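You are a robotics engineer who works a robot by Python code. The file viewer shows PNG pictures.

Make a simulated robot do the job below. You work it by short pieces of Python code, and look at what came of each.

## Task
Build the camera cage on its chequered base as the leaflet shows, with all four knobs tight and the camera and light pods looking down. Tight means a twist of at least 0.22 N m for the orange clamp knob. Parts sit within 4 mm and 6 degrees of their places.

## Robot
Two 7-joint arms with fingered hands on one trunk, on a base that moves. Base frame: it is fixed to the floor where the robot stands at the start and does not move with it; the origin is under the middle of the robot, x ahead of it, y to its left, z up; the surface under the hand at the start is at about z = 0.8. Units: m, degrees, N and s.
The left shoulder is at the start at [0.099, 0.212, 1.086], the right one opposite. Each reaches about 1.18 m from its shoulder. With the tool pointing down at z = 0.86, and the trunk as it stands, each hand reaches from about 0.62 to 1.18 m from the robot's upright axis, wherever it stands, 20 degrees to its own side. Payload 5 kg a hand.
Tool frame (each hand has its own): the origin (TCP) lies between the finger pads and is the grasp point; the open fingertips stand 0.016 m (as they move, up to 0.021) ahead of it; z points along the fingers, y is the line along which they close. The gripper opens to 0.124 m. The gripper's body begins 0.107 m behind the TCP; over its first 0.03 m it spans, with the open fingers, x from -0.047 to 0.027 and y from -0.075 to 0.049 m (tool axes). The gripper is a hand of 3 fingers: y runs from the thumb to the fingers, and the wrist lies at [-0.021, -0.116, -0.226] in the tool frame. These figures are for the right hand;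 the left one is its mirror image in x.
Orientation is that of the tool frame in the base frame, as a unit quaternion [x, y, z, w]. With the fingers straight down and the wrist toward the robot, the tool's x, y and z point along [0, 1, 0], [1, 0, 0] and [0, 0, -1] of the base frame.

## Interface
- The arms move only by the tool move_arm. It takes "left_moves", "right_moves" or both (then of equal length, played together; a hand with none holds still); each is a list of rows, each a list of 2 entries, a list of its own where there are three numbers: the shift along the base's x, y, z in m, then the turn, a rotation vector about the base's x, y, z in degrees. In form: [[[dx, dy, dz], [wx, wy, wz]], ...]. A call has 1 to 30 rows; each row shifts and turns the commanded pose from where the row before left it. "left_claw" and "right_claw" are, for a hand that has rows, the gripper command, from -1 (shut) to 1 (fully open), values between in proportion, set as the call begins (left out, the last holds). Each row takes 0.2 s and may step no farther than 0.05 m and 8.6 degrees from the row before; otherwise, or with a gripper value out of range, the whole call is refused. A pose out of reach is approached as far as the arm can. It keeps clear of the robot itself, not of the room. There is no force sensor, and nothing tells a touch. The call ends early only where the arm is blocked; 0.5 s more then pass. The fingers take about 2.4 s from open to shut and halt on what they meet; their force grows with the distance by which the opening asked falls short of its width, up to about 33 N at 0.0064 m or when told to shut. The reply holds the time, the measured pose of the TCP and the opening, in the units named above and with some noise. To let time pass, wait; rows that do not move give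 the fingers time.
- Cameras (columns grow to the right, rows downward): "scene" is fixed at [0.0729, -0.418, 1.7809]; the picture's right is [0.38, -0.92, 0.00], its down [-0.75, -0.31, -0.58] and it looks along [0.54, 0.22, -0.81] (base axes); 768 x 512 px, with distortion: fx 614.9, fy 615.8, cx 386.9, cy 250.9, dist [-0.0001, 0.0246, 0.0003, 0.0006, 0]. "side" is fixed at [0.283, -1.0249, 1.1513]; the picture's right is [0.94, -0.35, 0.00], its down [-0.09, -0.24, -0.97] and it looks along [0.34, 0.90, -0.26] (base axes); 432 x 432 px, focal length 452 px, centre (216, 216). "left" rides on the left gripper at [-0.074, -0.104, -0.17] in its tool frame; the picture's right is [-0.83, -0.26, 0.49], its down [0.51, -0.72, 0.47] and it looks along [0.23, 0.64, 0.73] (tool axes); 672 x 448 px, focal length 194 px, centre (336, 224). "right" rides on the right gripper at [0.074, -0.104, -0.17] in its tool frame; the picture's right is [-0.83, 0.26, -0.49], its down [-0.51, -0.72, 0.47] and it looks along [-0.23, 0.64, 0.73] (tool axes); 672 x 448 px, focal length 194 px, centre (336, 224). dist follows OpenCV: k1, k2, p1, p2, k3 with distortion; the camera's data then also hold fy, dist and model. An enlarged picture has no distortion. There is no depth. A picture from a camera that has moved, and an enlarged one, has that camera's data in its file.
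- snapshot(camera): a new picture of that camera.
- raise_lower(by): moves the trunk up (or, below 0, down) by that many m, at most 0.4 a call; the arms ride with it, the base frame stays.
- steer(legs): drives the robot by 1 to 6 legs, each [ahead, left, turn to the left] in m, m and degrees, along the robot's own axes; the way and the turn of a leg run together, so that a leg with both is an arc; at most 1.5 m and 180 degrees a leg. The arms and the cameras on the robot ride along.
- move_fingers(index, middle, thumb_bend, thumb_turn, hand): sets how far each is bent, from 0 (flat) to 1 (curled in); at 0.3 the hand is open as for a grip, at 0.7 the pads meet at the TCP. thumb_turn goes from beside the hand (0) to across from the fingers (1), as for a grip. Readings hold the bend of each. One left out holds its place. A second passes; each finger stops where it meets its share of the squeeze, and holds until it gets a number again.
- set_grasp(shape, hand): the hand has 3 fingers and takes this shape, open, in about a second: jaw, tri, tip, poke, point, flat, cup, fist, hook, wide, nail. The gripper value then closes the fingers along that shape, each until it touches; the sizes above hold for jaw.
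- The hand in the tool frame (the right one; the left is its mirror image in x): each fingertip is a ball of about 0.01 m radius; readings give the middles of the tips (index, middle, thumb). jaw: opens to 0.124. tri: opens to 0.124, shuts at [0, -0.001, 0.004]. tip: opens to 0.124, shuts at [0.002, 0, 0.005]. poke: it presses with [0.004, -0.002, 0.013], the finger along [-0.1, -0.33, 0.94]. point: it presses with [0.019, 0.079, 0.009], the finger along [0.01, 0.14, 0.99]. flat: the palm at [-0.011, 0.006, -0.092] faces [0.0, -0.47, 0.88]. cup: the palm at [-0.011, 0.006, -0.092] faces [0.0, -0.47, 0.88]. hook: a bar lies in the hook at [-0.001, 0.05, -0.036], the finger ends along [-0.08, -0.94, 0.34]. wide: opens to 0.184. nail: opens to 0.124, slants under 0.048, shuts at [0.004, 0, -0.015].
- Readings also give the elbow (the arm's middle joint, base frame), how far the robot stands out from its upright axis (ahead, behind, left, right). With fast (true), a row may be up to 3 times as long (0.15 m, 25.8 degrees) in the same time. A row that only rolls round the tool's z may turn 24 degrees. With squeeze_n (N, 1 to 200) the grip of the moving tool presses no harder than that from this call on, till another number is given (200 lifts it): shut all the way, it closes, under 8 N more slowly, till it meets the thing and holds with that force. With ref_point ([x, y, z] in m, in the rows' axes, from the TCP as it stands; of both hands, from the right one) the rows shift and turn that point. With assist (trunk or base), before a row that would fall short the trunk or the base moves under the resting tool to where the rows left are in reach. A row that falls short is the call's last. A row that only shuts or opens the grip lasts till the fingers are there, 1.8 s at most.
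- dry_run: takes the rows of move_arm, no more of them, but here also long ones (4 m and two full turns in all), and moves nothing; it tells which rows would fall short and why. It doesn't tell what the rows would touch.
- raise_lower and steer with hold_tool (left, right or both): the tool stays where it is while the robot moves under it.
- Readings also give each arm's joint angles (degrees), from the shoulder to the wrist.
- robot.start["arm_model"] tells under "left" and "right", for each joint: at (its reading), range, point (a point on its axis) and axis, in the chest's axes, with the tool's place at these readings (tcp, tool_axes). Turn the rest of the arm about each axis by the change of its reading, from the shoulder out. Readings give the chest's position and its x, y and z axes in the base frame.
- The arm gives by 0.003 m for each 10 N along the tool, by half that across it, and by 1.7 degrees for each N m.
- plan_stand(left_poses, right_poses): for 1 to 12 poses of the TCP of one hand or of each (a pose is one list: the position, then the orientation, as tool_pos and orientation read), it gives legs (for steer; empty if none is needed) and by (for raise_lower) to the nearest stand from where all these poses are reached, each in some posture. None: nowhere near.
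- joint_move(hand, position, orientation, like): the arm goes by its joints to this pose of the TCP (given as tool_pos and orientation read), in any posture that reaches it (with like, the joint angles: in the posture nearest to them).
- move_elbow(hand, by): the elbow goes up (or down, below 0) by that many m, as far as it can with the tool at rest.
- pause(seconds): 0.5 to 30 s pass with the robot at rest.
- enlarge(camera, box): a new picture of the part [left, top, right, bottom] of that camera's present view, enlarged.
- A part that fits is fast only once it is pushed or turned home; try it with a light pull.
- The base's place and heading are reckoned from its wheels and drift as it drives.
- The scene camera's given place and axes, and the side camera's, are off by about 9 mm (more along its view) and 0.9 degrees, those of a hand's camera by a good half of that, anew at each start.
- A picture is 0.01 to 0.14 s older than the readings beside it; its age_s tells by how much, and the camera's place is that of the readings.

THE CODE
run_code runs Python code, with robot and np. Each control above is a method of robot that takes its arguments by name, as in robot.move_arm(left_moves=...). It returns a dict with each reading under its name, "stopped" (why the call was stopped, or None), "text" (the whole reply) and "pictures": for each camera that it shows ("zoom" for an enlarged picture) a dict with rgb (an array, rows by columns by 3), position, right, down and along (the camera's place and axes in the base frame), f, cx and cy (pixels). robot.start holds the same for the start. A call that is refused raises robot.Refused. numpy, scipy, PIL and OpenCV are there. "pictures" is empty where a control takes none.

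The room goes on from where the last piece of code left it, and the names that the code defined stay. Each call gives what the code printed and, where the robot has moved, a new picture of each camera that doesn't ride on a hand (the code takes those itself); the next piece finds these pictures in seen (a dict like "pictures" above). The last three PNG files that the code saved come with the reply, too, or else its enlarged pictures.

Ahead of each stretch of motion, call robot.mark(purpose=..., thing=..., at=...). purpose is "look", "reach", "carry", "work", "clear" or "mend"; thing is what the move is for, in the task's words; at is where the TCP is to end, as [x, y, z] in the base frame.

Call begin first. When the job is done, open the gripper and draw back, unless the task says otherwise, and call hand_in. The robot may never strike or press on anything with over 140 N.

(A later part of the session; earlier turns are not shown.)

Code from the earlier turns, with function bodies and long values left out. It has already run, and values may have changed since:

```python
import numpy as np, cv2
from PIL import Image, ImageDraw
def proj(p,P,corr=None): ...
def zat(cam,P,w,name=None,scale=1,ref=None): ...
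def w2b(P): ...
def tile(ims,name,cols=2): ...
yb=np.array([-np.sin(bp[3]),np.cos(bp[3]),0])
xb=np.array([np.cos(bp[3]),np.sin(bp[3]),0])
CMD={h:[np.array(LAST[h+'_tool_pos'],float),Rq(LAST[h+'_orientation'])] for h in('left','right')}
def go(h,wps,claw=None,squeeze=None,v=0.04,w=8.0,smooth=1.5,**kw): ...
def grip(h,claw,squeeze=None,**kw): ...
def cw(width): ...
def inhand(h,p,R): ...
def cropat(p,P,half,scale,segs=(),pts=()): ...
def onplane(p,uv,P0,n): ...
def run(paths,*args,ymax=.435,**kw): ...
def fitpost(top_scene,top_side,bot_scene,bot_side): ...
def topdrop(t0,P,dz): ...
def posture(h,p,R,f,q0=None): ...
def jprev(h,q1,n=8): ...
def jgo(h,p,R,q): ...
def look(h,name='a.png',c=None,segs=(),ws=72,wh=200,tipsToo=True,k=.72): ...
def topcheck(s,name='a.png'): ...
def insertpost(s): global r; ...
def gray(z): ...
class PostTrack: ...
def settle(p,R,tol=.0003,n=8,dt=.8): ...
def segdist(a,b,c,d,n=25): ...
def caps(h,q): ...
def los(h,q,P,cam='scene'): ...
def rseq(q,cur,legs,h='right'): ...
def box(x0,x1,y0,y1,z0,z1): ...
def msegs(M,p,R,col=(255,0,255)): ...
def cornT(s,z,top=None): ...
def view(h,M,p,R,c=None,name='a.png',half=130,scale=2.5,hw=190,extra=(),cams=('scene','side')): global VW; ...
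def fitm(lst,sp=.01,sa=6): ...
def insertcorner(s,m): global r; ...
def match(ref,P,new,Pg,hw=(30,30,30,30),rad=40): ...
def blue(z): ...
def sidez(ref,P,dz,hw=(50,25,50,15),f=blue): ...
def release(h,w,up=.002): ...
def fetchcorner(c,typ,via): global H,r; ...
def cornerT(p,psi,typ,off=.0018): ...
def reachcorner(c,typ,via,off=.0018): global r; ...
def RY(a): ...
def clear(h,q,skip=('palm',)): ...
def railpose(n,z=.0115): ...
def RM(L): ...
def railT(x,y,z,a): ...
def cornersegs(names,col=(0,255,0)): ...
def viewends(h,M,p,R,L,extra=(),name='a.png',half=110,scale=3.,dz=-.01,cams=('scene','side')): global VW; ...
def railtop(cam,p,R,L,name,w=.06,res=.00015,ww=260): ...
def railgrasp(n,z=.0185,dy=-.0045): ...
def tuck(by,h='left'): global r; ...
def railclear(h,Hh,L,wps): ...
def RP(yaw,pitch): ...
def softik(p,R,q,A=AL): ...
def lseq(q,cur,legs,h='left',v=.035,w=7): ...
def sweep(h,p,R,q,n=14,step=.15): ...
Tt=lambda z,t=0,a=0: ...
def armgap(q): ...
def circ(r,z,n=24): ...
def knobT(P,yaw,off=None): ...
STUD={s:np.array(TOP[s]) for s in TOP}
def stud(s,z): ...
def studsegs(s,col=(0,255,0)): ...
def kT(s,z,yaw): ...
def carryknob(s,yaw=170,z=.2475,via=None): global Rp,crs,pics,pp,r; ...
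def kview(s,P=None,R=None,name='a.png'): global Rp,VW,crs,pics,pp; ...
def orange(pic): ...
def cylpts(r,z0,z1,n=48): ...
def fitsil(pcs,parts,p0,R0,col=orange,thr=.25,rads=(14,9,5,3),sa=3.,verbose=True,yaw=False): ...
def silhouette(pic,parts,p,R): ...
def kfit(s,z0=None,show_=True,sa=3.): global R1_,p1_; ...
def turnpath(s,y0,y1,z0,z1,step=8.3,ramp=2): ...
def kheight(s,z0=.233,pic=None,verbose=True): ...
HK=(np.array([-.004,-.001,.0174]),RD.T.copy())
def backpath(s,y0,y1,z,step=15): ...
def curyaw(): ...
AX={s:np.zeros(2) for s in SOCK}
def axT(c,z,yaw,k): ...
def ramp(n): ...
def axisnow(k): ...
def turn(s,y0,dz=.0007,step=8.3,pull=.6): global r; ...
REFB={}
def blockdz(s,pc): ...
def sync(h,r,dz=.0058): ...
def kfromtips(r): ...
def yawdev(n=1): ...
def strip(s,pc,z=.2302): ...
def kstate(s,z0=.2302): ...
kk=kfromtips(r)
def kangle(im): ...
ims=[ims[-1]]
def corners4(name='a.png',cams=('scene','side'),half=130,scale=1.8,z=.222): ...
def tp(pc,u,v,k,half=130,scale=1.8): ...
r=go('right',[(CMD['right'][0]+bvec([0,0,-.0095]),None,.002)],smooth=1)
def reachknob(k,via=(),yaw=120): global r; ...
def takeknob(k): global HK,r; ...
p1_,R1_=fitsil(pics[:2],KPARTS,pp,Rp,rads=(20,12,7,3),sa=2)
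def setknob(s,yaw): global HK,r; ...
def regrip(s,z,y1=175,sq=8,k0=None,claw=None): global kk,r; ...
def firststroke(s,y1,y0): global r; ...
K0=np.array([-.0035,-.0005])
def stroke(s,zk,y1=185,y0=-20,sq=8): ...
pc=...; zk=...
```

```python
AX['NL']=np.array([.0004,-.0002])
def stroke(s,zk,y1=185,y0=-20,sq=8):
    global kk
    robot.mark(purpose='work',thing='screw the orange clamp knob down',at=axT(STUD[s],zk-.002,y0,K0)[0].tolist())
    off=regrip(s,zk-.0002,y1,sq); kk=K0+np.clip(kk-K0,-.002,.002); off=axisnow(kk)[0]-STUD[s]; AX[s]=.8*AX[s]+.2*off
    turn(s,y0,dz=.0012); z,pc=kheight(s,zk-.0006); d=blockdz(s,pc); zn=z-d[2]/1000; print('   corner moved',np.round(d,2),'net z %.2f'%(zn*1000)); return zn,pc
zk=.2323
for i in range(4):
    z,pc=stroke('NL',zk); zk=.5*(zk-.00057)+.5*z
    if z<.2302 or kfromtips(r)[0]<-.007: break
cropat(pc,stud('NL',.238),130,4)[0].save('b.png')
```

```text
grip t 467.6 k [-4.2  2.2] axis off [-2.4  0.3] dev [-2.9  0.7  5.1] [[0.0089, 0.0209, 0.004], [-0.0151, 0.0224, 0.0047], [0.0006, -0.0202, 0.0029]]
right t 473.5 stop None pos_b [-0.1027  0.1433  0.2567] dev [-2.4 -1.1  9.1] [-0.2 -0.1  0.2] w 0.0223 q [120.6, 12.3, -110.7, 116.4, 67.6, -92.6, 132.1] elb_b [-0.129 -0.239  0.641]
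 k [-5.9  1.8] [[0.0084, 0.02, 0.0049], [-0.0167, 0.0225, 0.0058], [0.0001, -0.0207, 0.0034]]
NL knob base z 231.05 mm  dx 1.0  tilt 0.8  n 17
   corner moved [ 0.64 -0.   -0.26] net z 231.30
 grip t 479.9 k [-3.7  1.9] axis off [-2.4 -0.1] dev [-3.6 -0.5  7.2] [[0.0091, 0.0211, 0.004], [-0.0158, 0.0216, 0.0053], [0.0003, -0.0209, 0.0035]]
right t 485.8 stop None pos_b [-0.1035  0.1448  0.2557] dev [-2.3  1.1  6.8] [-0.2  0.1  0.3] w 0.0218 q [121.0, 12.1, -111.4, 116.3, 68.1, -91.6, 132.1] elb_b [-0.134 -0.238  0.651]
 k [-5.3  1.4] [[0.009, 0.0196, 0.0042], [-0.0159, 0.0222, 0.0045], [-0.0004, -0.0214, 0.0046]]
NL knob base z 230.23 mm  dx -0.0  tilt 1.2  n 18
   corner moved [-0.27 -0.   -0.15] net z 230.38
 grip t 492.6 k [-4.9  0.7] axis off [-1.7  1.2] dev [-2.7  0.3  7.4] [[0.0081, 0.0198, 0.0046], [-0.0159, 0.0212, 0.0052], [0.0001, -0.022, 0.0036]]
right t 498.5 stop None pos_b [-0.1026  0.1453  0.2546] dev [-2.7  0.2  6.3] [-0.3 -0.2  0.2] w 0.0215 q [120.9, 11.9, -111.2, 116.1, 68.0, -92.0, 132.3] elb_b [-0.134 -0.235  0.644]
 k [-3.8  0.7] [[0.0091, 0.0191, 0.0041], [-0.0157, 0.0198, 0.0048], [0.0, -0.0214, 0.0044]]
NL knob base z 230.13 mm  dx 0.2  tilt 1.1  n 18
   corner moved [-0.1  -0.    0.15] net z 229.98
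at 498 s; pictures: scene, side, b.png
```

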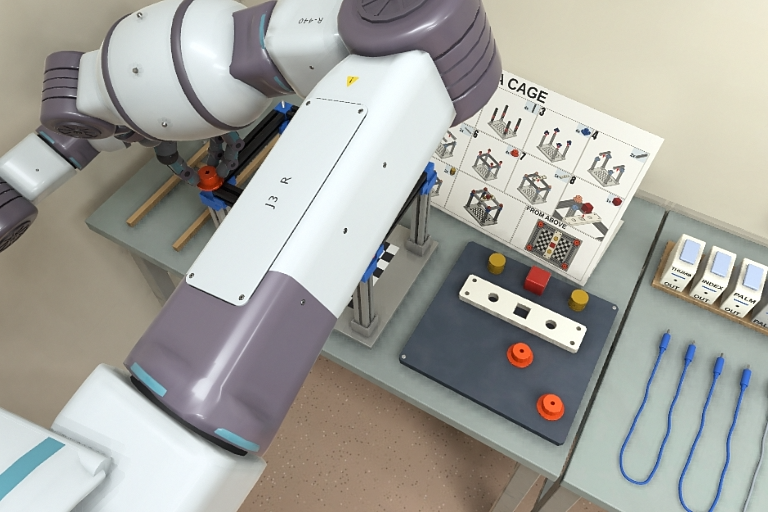

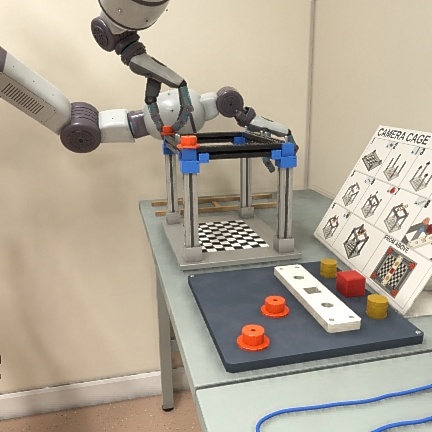

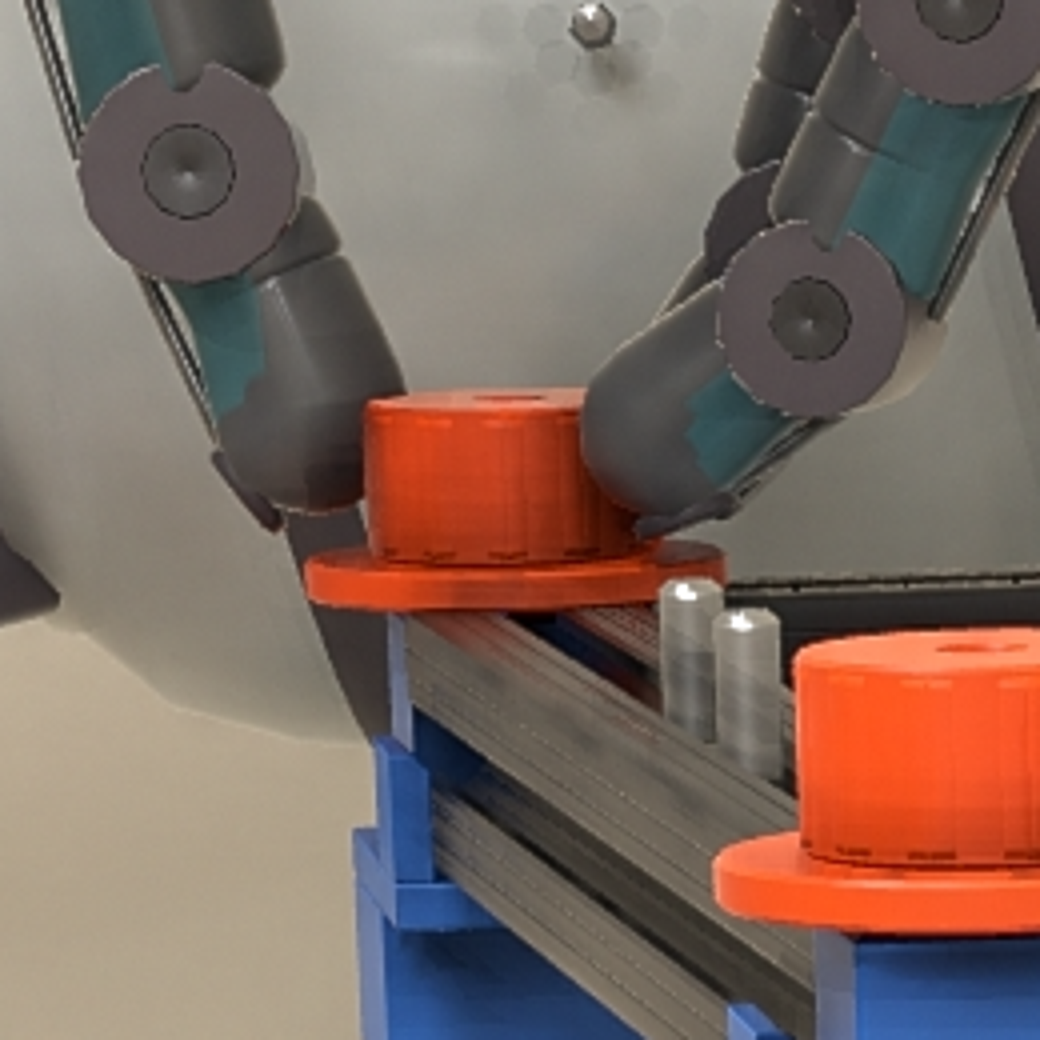

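```python
def kstate(s,z0=.2300):
    P=stud(s,z0); pc=zat('side',stud(s,.238),72); m=orange(pc); sc=np.linalg.norm(proj(pc,P+xb*.001)-proj(pc,P))
    u0=proj(pc,P+[0,0,.0015]); row=m[int(round(u0[1]))-1:int(round(u0[1]))+2].mean(0); i0=int(u0[0]); h_=int(sc*27)
    ix=np.where(row[max(i0-h_,0):i0+h_]>.25)[0]+max(i0-h_,0); right=pc['right']; wpx=np.linalg.norm(proj(pc,P+right*.0218)-proj(pc,P))
    uc=(ix.min()+ix.max())/2 if abs(ix.max()-ix.min()-2*wpx)<3 else ix.min()+wpx
    c=onplane(pc,np.array([uc,u0[1]]),P,yb); c[2]=P[2]
    d=pc['position']-c; a0=np.arctan2(d[1],d[0]); aa=np.arange(-60,60,.2); A_,Z=np.meshgrid(a0+np.radians(aa),np.arange(.0215,.001,-.0001))
    uv=proj(pc,c+np.stack([.015*np.cos(A_),.015*np.sin(A_),Z],-1)).astype(np.float32)
    im=Image.fromarray(cv2.remap(pc['rgb'],uv[...,0],uv[...,1],cv2.INTER_CUBIC)); dr=ImageDraw.Draw(im)
    for k in range(0,600,50): dr.line([k,0,k,8 if k!=300 else 16],fill=(0,255,0))
    im.info['dx']=(w2b(c)[0]-STUD[s][0])*1000; return im
def kangle(im):
    a=np.asarray(im).astype(float); o=(a[...,0]-a[...,1])/(a.sum(-1)+30); a=a[...,0]; best=0
    w=np.hanning(700)[50:-50]*cv2.erode((o[100:140].min(0)>.25).astype(np.uint8)[None],np.ones((1,31),np.uint8))[0]
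    for v in range(138,176):
        row=a[v:v+4].mean(0)/(a[v-14:v-6].mean(0)+5); row=row-cv2.GaussianBlur(row[None],(0,0),70)[0]
        c=(row*w*np.exp(-2j*np.pi*(np.arange(600)-300)/150)).sum()/w.sum()
        if abs(c)>abs(best) : best=c
    return -np.degrees(np.angle(-best))/12
def nudge(s,deg,tag=''):
    global r,ANG,last_a
    y1=curyaw(); c0,z=axisnow(kk); n=max(2,int(np.ceil(deg/4)))
    r=run({'right':[axT(c0,z,y1-deg*(i+1)/n,kk) for i in range(n)]},quiet=True); im=kstate(s); a=kangle(im); d=(last_a-a+6)%30-6; ANG+=d; last_a=a; IMS.append(im)
    print(tag,'yaw %.0f knob +%.1f total %.1f'%(curyaw(),d,ANG),'dx %.1f'%im.info['dx'],'give',np.round(yawdev(),2),'dev',np.round((np.array(r['right_tool_pos'])-CMD['right'][0])*1000,1),(np.array(r['right_fingertips'])[:,:2]*1000).round(1).tolist()); return d
def begin_t(s):
    global ANG,last_a,IMS
    im=kstate(s); ANG=0; last_a=kangle(im); IMS=[im]; print('angle',last_a,np.round(yawdev(),2))
AX['NL']=np.array([-.0012,.0002])
robot.mark(purpose='work',thing='tighten the orange clamp knob',at=axT(STUD['NL'],.229,130,K0)[0].tolist())
regrip('NL',.2300-.0006,192,12,k0=(-.0015,.0008),claw=cw(.0135)); begin_t('NL')
for i in range(2): nudge('NL',10)
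tile([i.resize((900,300)) for i in IMS],'b.png',2)
```

```text
grip t 505.0 k [-2.2  2.6] axis off [-3.1  0.5] dev [-2.6  1.3  6.2] [[0.008, 0.0229, 0.0049], [-0.0163, 0.0203, 0.0039], [0.0007, -0.0199, 0.003]]
angle 9.810038384003745 [0.07 0.25 0.  ]
 yaw 182 knob +3.7 total 3.7 dx -2.3 give [0.09 0.24 0.11] dev [-2.5  0.7  7.1] [[8.0, 21.0], [-15.3, 21.8], [-1.7, -20.9]]
 yaw 172 knob +-3.5 total 0.2 dx -2.3 give [0.11 0.23 0.1 ] dev [-2.9  0.7  6.9] [[9.2, 20.7], [-15.6, 19.6], [0.6, -20.9]]
at 507 s; pictures: scene, side, b.png
```

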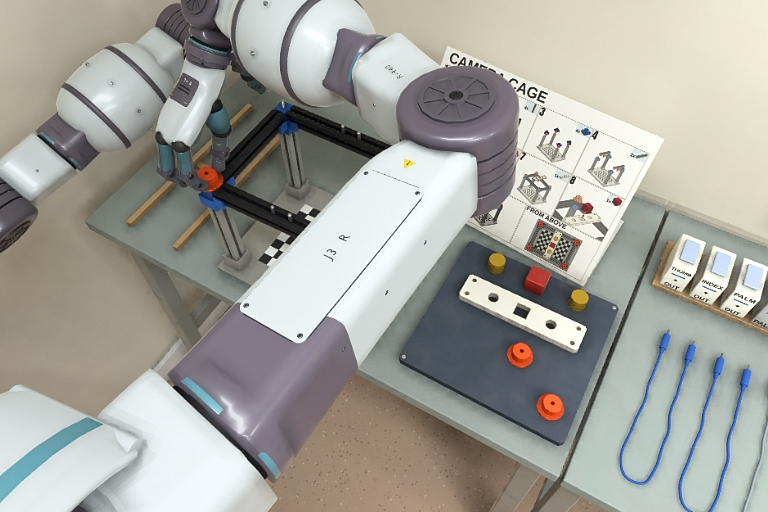

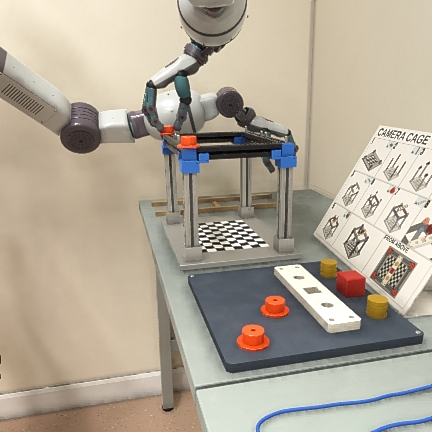

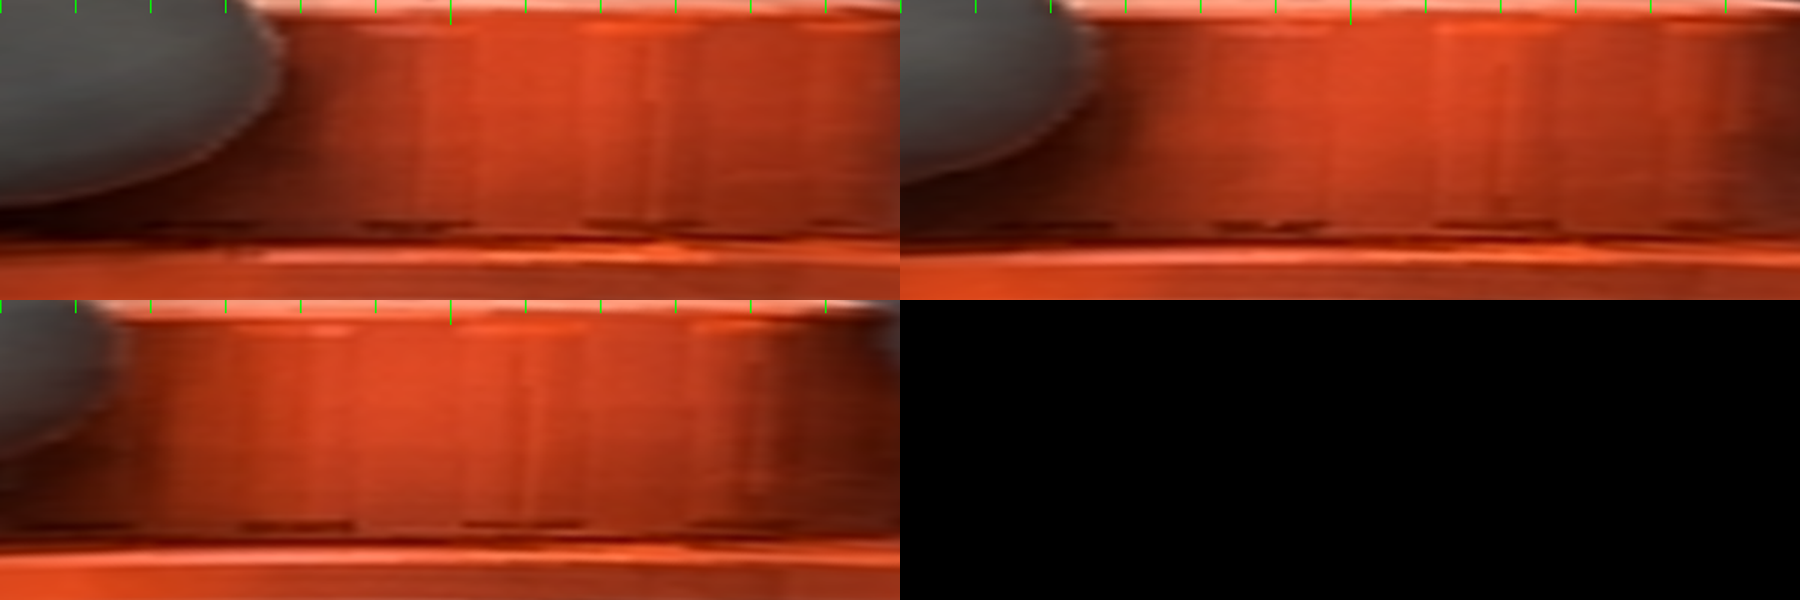

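```python
def kangle(im):
    a=np.asarray(im).astype(float); o=(a[...,0]-a[...,1])/(a.sum(-1)+30); a=cv2.GaussianBlur(a[...,0],(0,0),1.2)
    w=np.hanning(700)[50:-50]*cv2.erode((o[100:140].min(0)>.25).astype(np.uint8)[None],np.ones((1,31),np.uint8))[0]
    j=135+np.argmin([(a[v]/(a[v-12]+5)*w).sum() for v in range(135,180)])      # the dark line where grip and flange meet
    best=0
    for v in range(j-14,j-4):
        row=np.clip(1-a[v]/(a[v-8]+5),0,.5); row=row-np.average(row,weights=w)
        c=(row*w*np.exp(-2j*np.pi*(np.arange(600)-300)/150)).sum()/w.sum()
        if abs(c)>abs(best): best=c
    return -np.degrees(np.angle(best))/12
print([round(kangle(i),1) for i in IMS],[round(kangle(i),1) for i in ims])
def nudge(s,deg,tag='',shift=(0,0)):
    global r,ANG,last_a
    y1=curyaw(); c0,z=axisnow(kk); n=max(2,int(np.ceil(deg/4)))
    r=run({'right':[axT(c0+np.array(shift)*(i+1)/n,z,y1-deg*(i+1)/n,kk) for i in range(n)]},quiet=True); im=kstate(s); a=kangle(im); d=(last_a-a+6)%30-6; ANG+=d; last_a=a; IMS.append(im)
    print(tag,'yaw %.0f knob +%.1f total %.1f'%(curyaw(),d,ANG),'dx %.1f'%im.info['dx'],'give',np.round(yawdev(),2),'dev',np.round((np.array(r['right_tool_pos'])-CMD['right'][0])*1000,1),(np.array(r['right_fingertips'])[:,:2]*1000).round(1).tolist()); return d
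last_a=kangle(IMS[-1]); ANG=16; kk=np.array([-.002,.001])
d=nudge('NL',15,shift=(.0018,0))
if d>9: d=nudge('NL',15)
if d>9: d=nudge('NL',15)
tile([i.resize((900,300)) for i in IMS[2:]],'b.png',2)
```

```text
[np.float64(-5.7), np.float64(-10.6), np.float64(9.8)] [np.float64(-12.9), np.float64(14.8), np.float64(-13.7), np.float64(14.4)]
 yaw 157 knob +16.1 total 32.1 dx -0.2 give [0.36 0.07 0.06] dev [-2.   0.   6.8] [[9.2, 20.7], [-15.6, 19.6], [0.6, -20.9]]
 yaw 142 knob +15.4 total 47.5 dx 0.3 give [ 0.15 -0.06  0.08] dev [-1.8 -0.1  6.4] [[7.5, 21.2], [-15.6, 19.6], [0.6, -20.9]]
 yaw 127 knob +10.9 total 58.4 dx -0.2 give [0.11 0.03 0.07] dev [-2.1  1.4  6.7] [[7.5, 21.2], [-15.6, 19.6], [0.6, -20.9]]
at 511 s; pictures: scene, side, b.png
```

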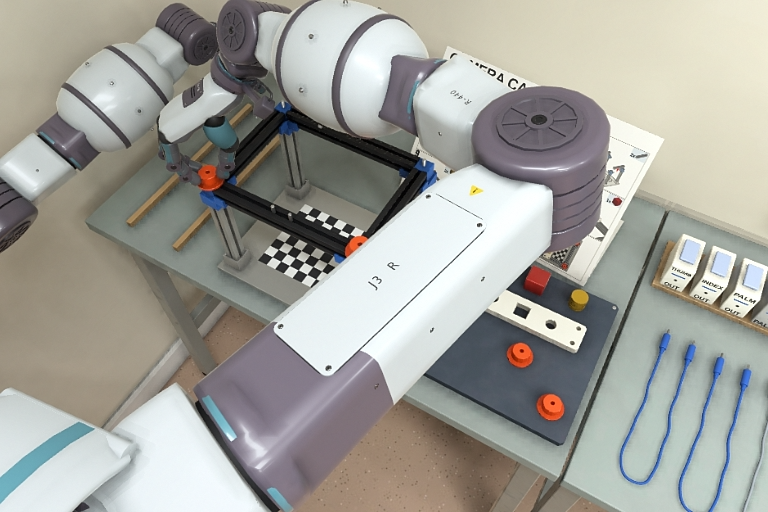

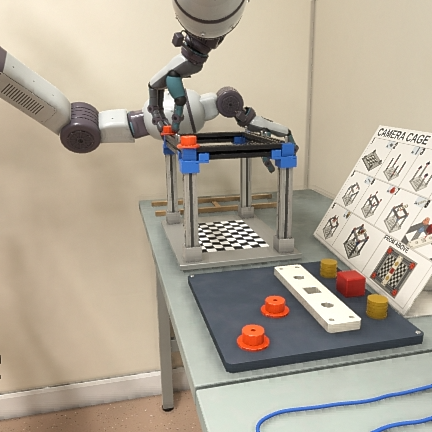

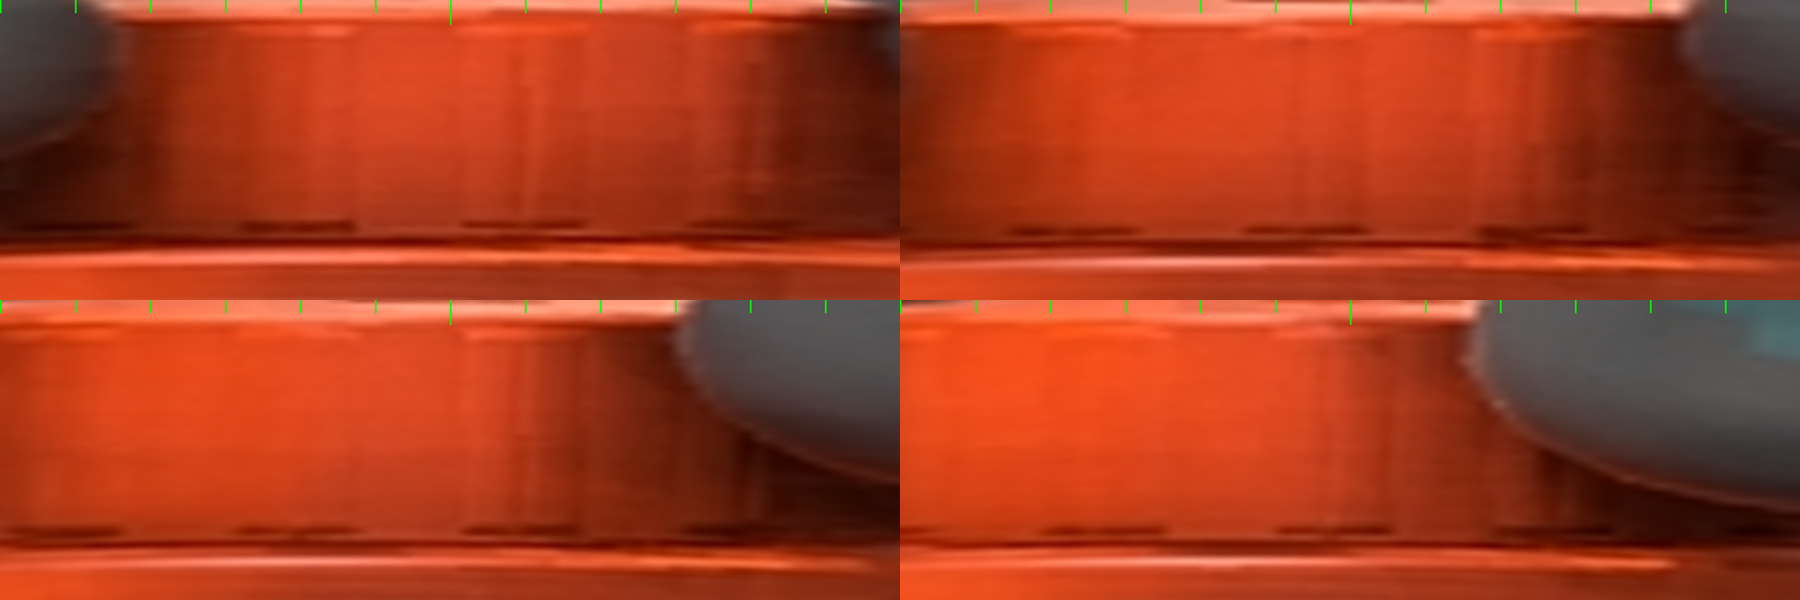

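```python
c=stud('NL',.24)
A_=zat('scene',c,128); B_=zat('right',c,112)
tile([cropat(A_,c,120,3.5)[0],cropat(B_,c,210,2)[0]],'b.png',2)
```

```text
at 511 s; pictures: b.png
```

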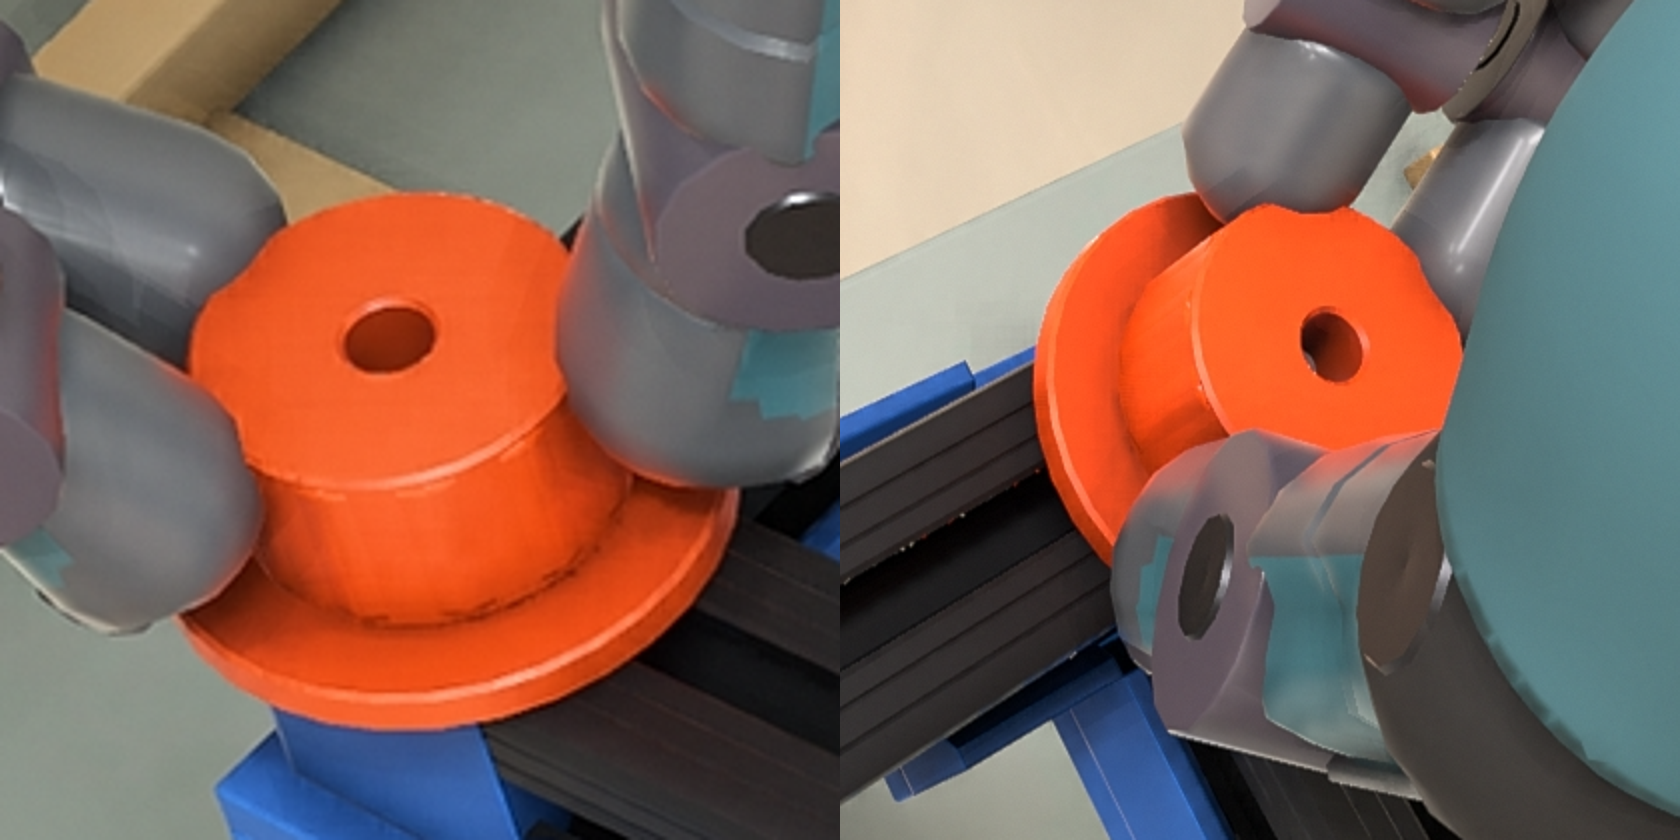

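```python
def kangle(im):
    a=np.asarray(im).astype(float); o=(a[...,0]-a[...,1])/(a.sum(-1)+30); a=cv2.GaussianBlur(a[...,0],(0,0),1.2)
    w=np.hanning(760)[80:-80]*cv2.erode(((o[138:150].min(0)>.25)&(a[138:150].min(0)>70)).astype(np.uint8)[None],np.ones((1,21),np.uint8))[0]+1e-9
    j=135+np.argmin([(a[v]/(a[v-12]+5)*w).sum() for v in range(135,180)]); best=0
    for v in range(j-14,j-4):
        row=np.clip(1-a[v]/(a[v-7]+5),0,.5); t=2*np.pi*(np.arange(600)-300)/150; X=np.c_[np.ones(600),np.cos(t),np.sin(t)]*np.sqrt(w)[:,None]
        c=np.linalg.lstsq(X,row*np.sqrt(w),rcond=None)[0]; c=c[1]+1j*c[2]
        if abs(c)>abs(best): best=c
    return np.degrees(np.angle(best))/12
print([round(kangle(i),1) for i in IMS]); last_a=kangle(IMS[-1]); n0=len(IMS)-1
d=nudge('NL',12)
if d>4: d=nudge('NL',12)
if d>4: d=nudge('NL',12)
tile([i.resize((900,300)) for i in IMS[n0:]],'b.png',2)
```

```text
[np.float64(-5.7), np.float64(-10.8), np.float64(9.4), np.float64(-6.1), np.float64(8.7), np.float64(-1.3)]
 yaw 115 knob +11.1 total 69.5 dx -0.4 give [ 0.02 -0.11  0.  ] dev [-2.8 -0.1  6.9] [[8.7, 20.7], [-14.7, 19.9], [-0.9, -21.4]]
 yaw 103 knob +13.5 total 82.9 dx 0.7 give [ 0.13 -0.22  0.13] dev [-2.7 -0.3  6.6] [[8.5, 20.6], [-15.8, 20.2], [0.1, -21.0]]
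 yaw 91 knob +10.1 total 93.0 dx 1.5 give [ 0.23 -0.01  0.33] dev [-1.   0.7  5.6] [[8.5, 20.6], [-15.8, 20.2], [-1.2, -21.4]]
at 514 s; pictures: scene, side, b.png
```

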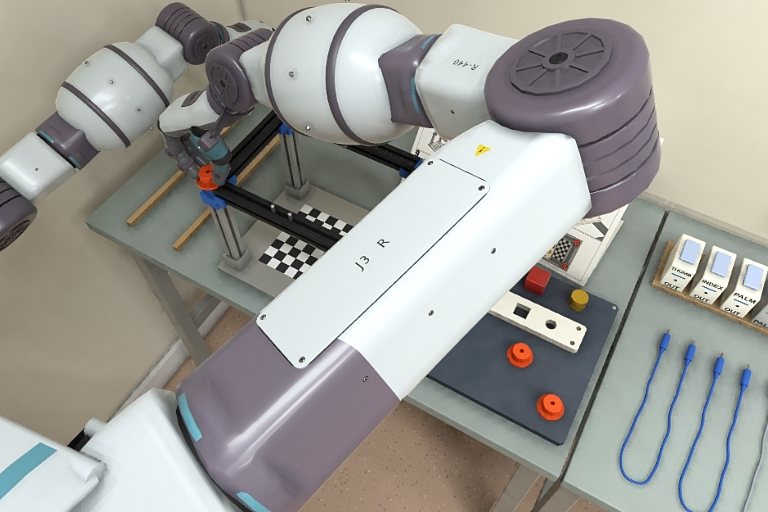

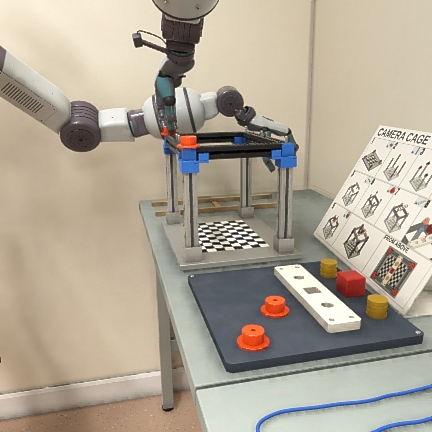

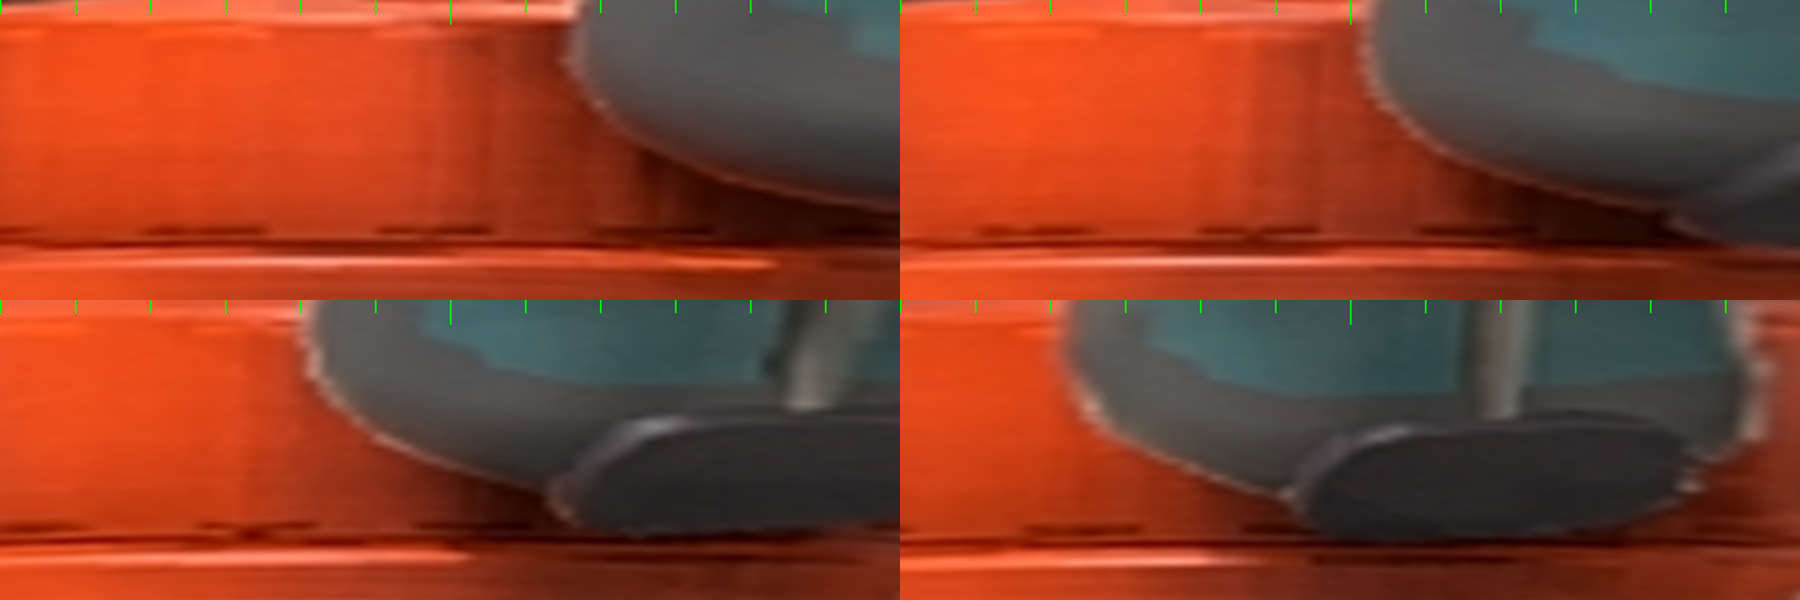

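```python
n0=len(IMS)-1
while curyaw()>-10:
    d=nudge('NL',18); T=np.array(r['right_fingertips'])
    if d<11 or abs(T[2,0])>.004 or T[0,0]>.012: break
tile([i.resize((600,200)) for i in IMS[n0:]],'b.png',3); kheight('NL',.230)[0]
```

```text
yaw 73 knob +9.8 total 102.8 dx 1.3 give [ 0.26 -0.41  0.15] dev [-0.6  1.2  6.4] [[8.3, 18.5], [-15.8, 20.2], [3.1, -19.8]]
NL knob base z 230.28 mm  dx 2.5  tilt 0.9  n 22
at 516 s; pictures: scene, side, b.png
```

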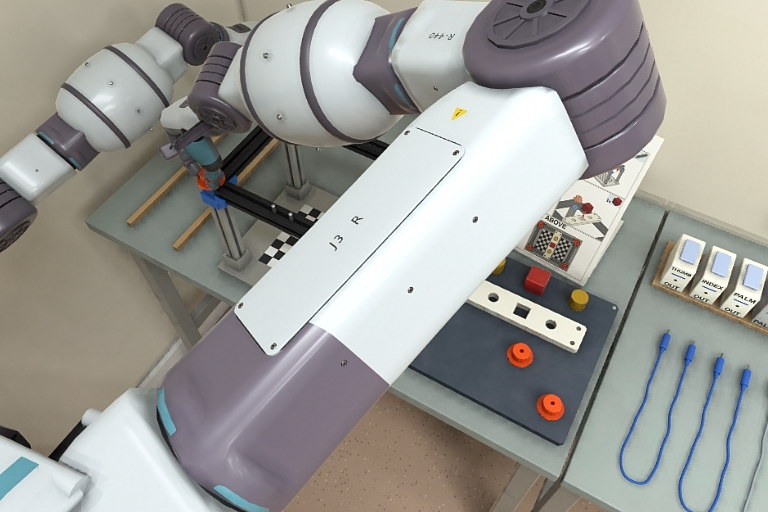

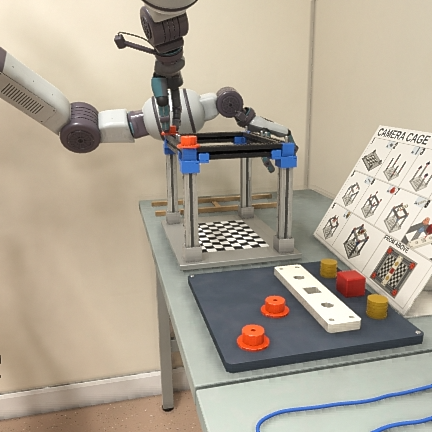

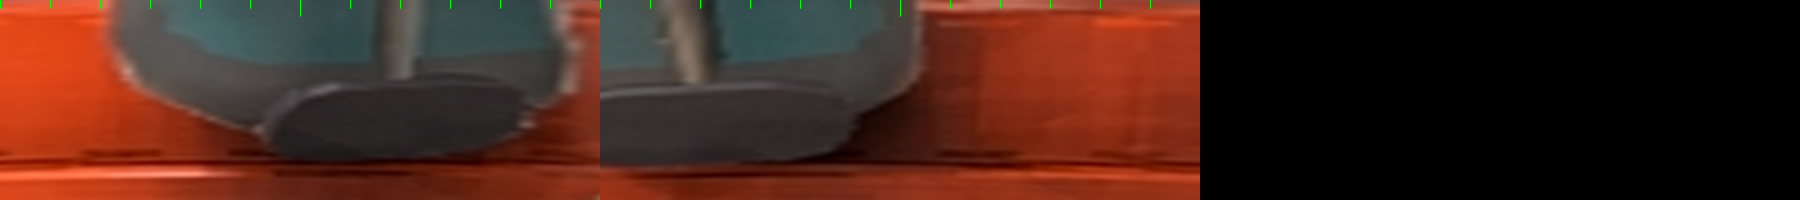

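```python
def safe():
    T=np.array(r['right_fingertips']); return abs(T[2,0])<.0035 and T[0,0]<.0135 and T[2,1]<-.0165
AX['NL']=np.array([.0003,.0002])
robot.mark(purpose='work',thing='tighten the orange clamp knob',at=axT(STUD['NL'],.229,140,K0)[0].tolist())
regrip('NL',.2300-.0006,190,20,k0=(.0015,.001),claw=cw(.011)); begin_t('NL'); kk=np.array([.001,.001])
for i in range(3):
    d=nudge('NL',8)
    if not safe(): break
tile([i.resize((900,300)) for i in IMS],'b.png',2)
c=stud('NL',.24); tile([cropat(zat('scene',c,128),c,150,2.4)[0],cropat(zat('right',c,150),c,180,2)[0]],'a.png',2)
```

```text
grip t 520.6 k [0.6 1.2] axis off [-0.1  1. ] dev [-1.6  0.3  6.7] [[0.0083, 0.0223, 0.0047], [-0.0149, 0.0171, 0.0042], [-0.0004, -0.0211, 0.0028]]
angle 11.3382631074313 [ 0.24  0.25 -0.16]
 yaw 182 knob +0.6 total 0.6 dx -0.6 give [-0.07  0.25  0.46] dev [-2.  -0.5  5.9] [[9.1, 20.7], [-15.8, 17.5], [-3.3, -20.4]]
 yaw 174 knob +13.5 total 14.1 dx 0.7 give [0.   0.   0.58] dev [-2.2 -0.8  4.7] [[8.8, 19.9], [-15.9, 18.0], [-3.7, -20.7]]
at 522 s; pictures: scene, side, b.png, a.png
```

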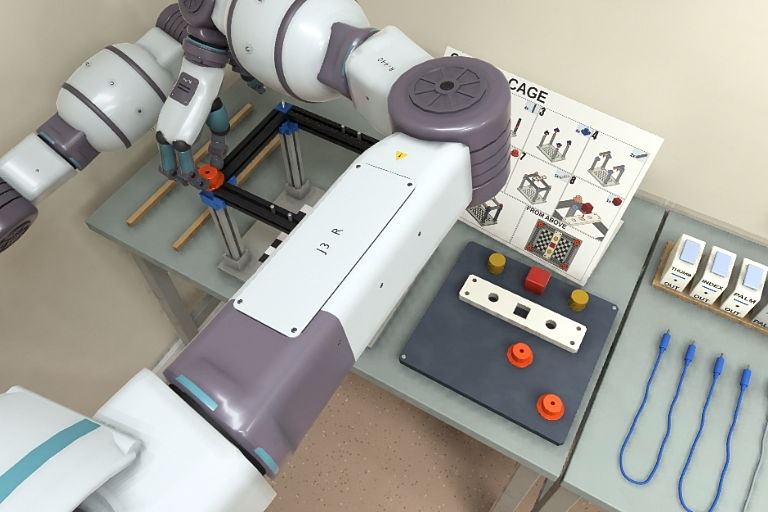

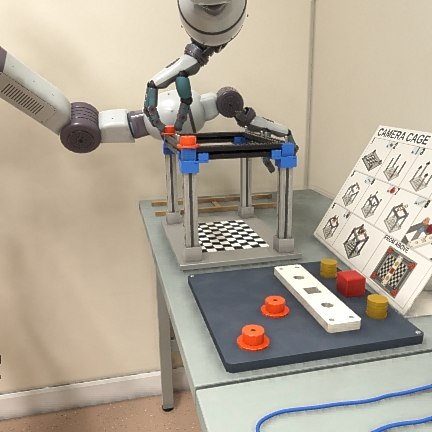

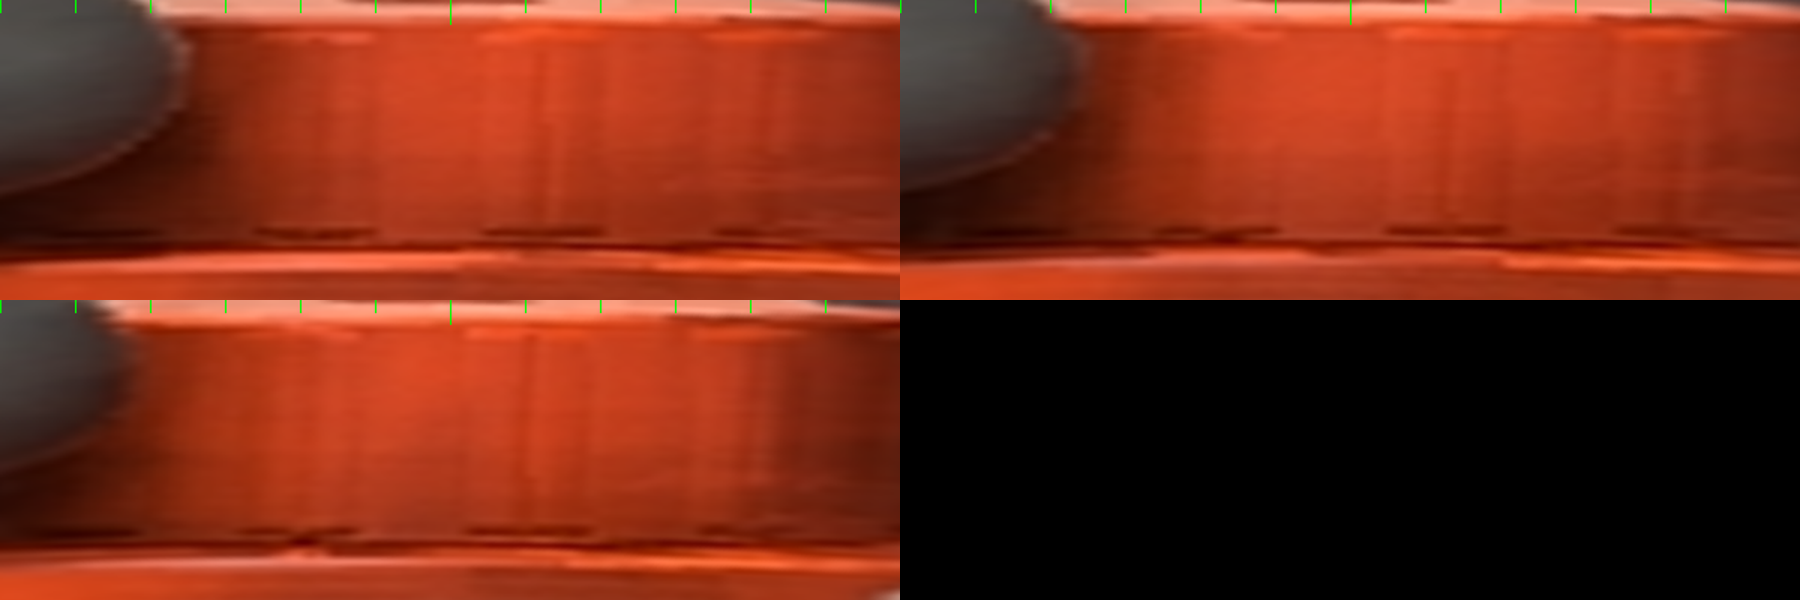

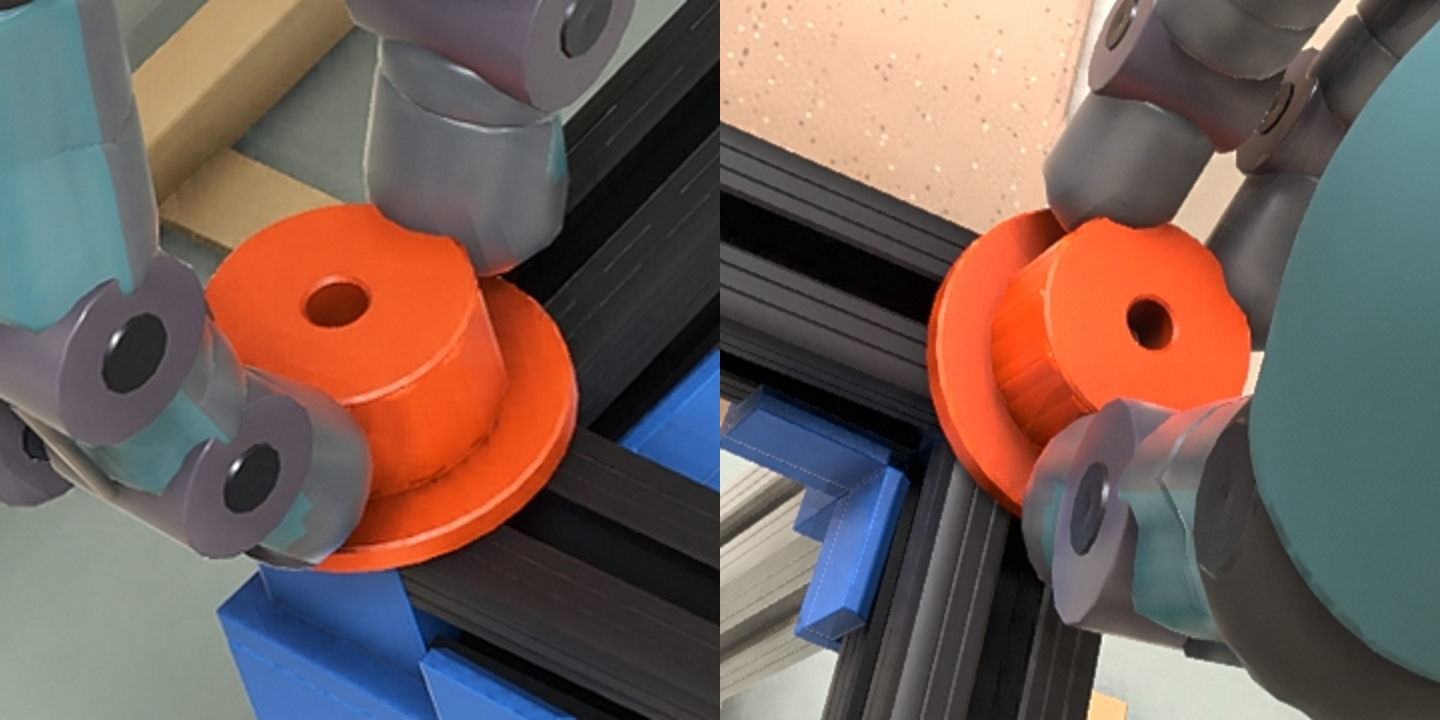

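```python
def safe():
    T=np.array(r['right_fingertips']); return -.007<T[2,0]<.003 and T[0,0]<.0135 and T[2,1]<-.0165
n0=len(IMS)-1
r=grip('right',cw(.011),squeeze=28); print(r['right_fingertips'])
for i in range(2):
    d=nudge('NL',7)
    if not safe(): break
tile([i.resize((900,300)) for i in IMS[n0:]],'b.png',1)
c=stud('NL',.24); tile([cropat(zat('scene',c,128),c,150,2.4,segs=cornersegs(['NL']))[0],cropat(zat('right',c,150),c,180,2)[0]],'a.png',2)
```

```text
right t 523.0 stop None pos_b [-0.1007  0.1411  0.2524] dev [-2.2 -0.3  4.7] [0.1 0.1 0.7] w 0.0192 q [107.9, 15.9, -99.8, 85.7, 130.1, -87.6, -101.7] elb_b [-0.121 -0.268  0.543]
[[0.0098, 0.0208, 0.0042], [-0.0154, 0.0169, 0.0035], [-0.0024, -0.021, 0.0024]]
 yaw 167 knob +17.9 total 31.9 dx 0.1 give [0.51 0.07 0.46] dev [-3.8  0.3  7.2] [[9.8, 20.8], [-15.9, 16.8], [0.9, -21.3]]
 yaw 160 knob +8.7 total 40.7 dx 0.7 give [ 0.16 -0.04  0.85] dev [-3.1 -1.   7.2] [[9.9, 18.5], [-15.5, 18.6], [1.0, -19.5]]
at 525 s; pictures: scene, side, b.png, a.png
```

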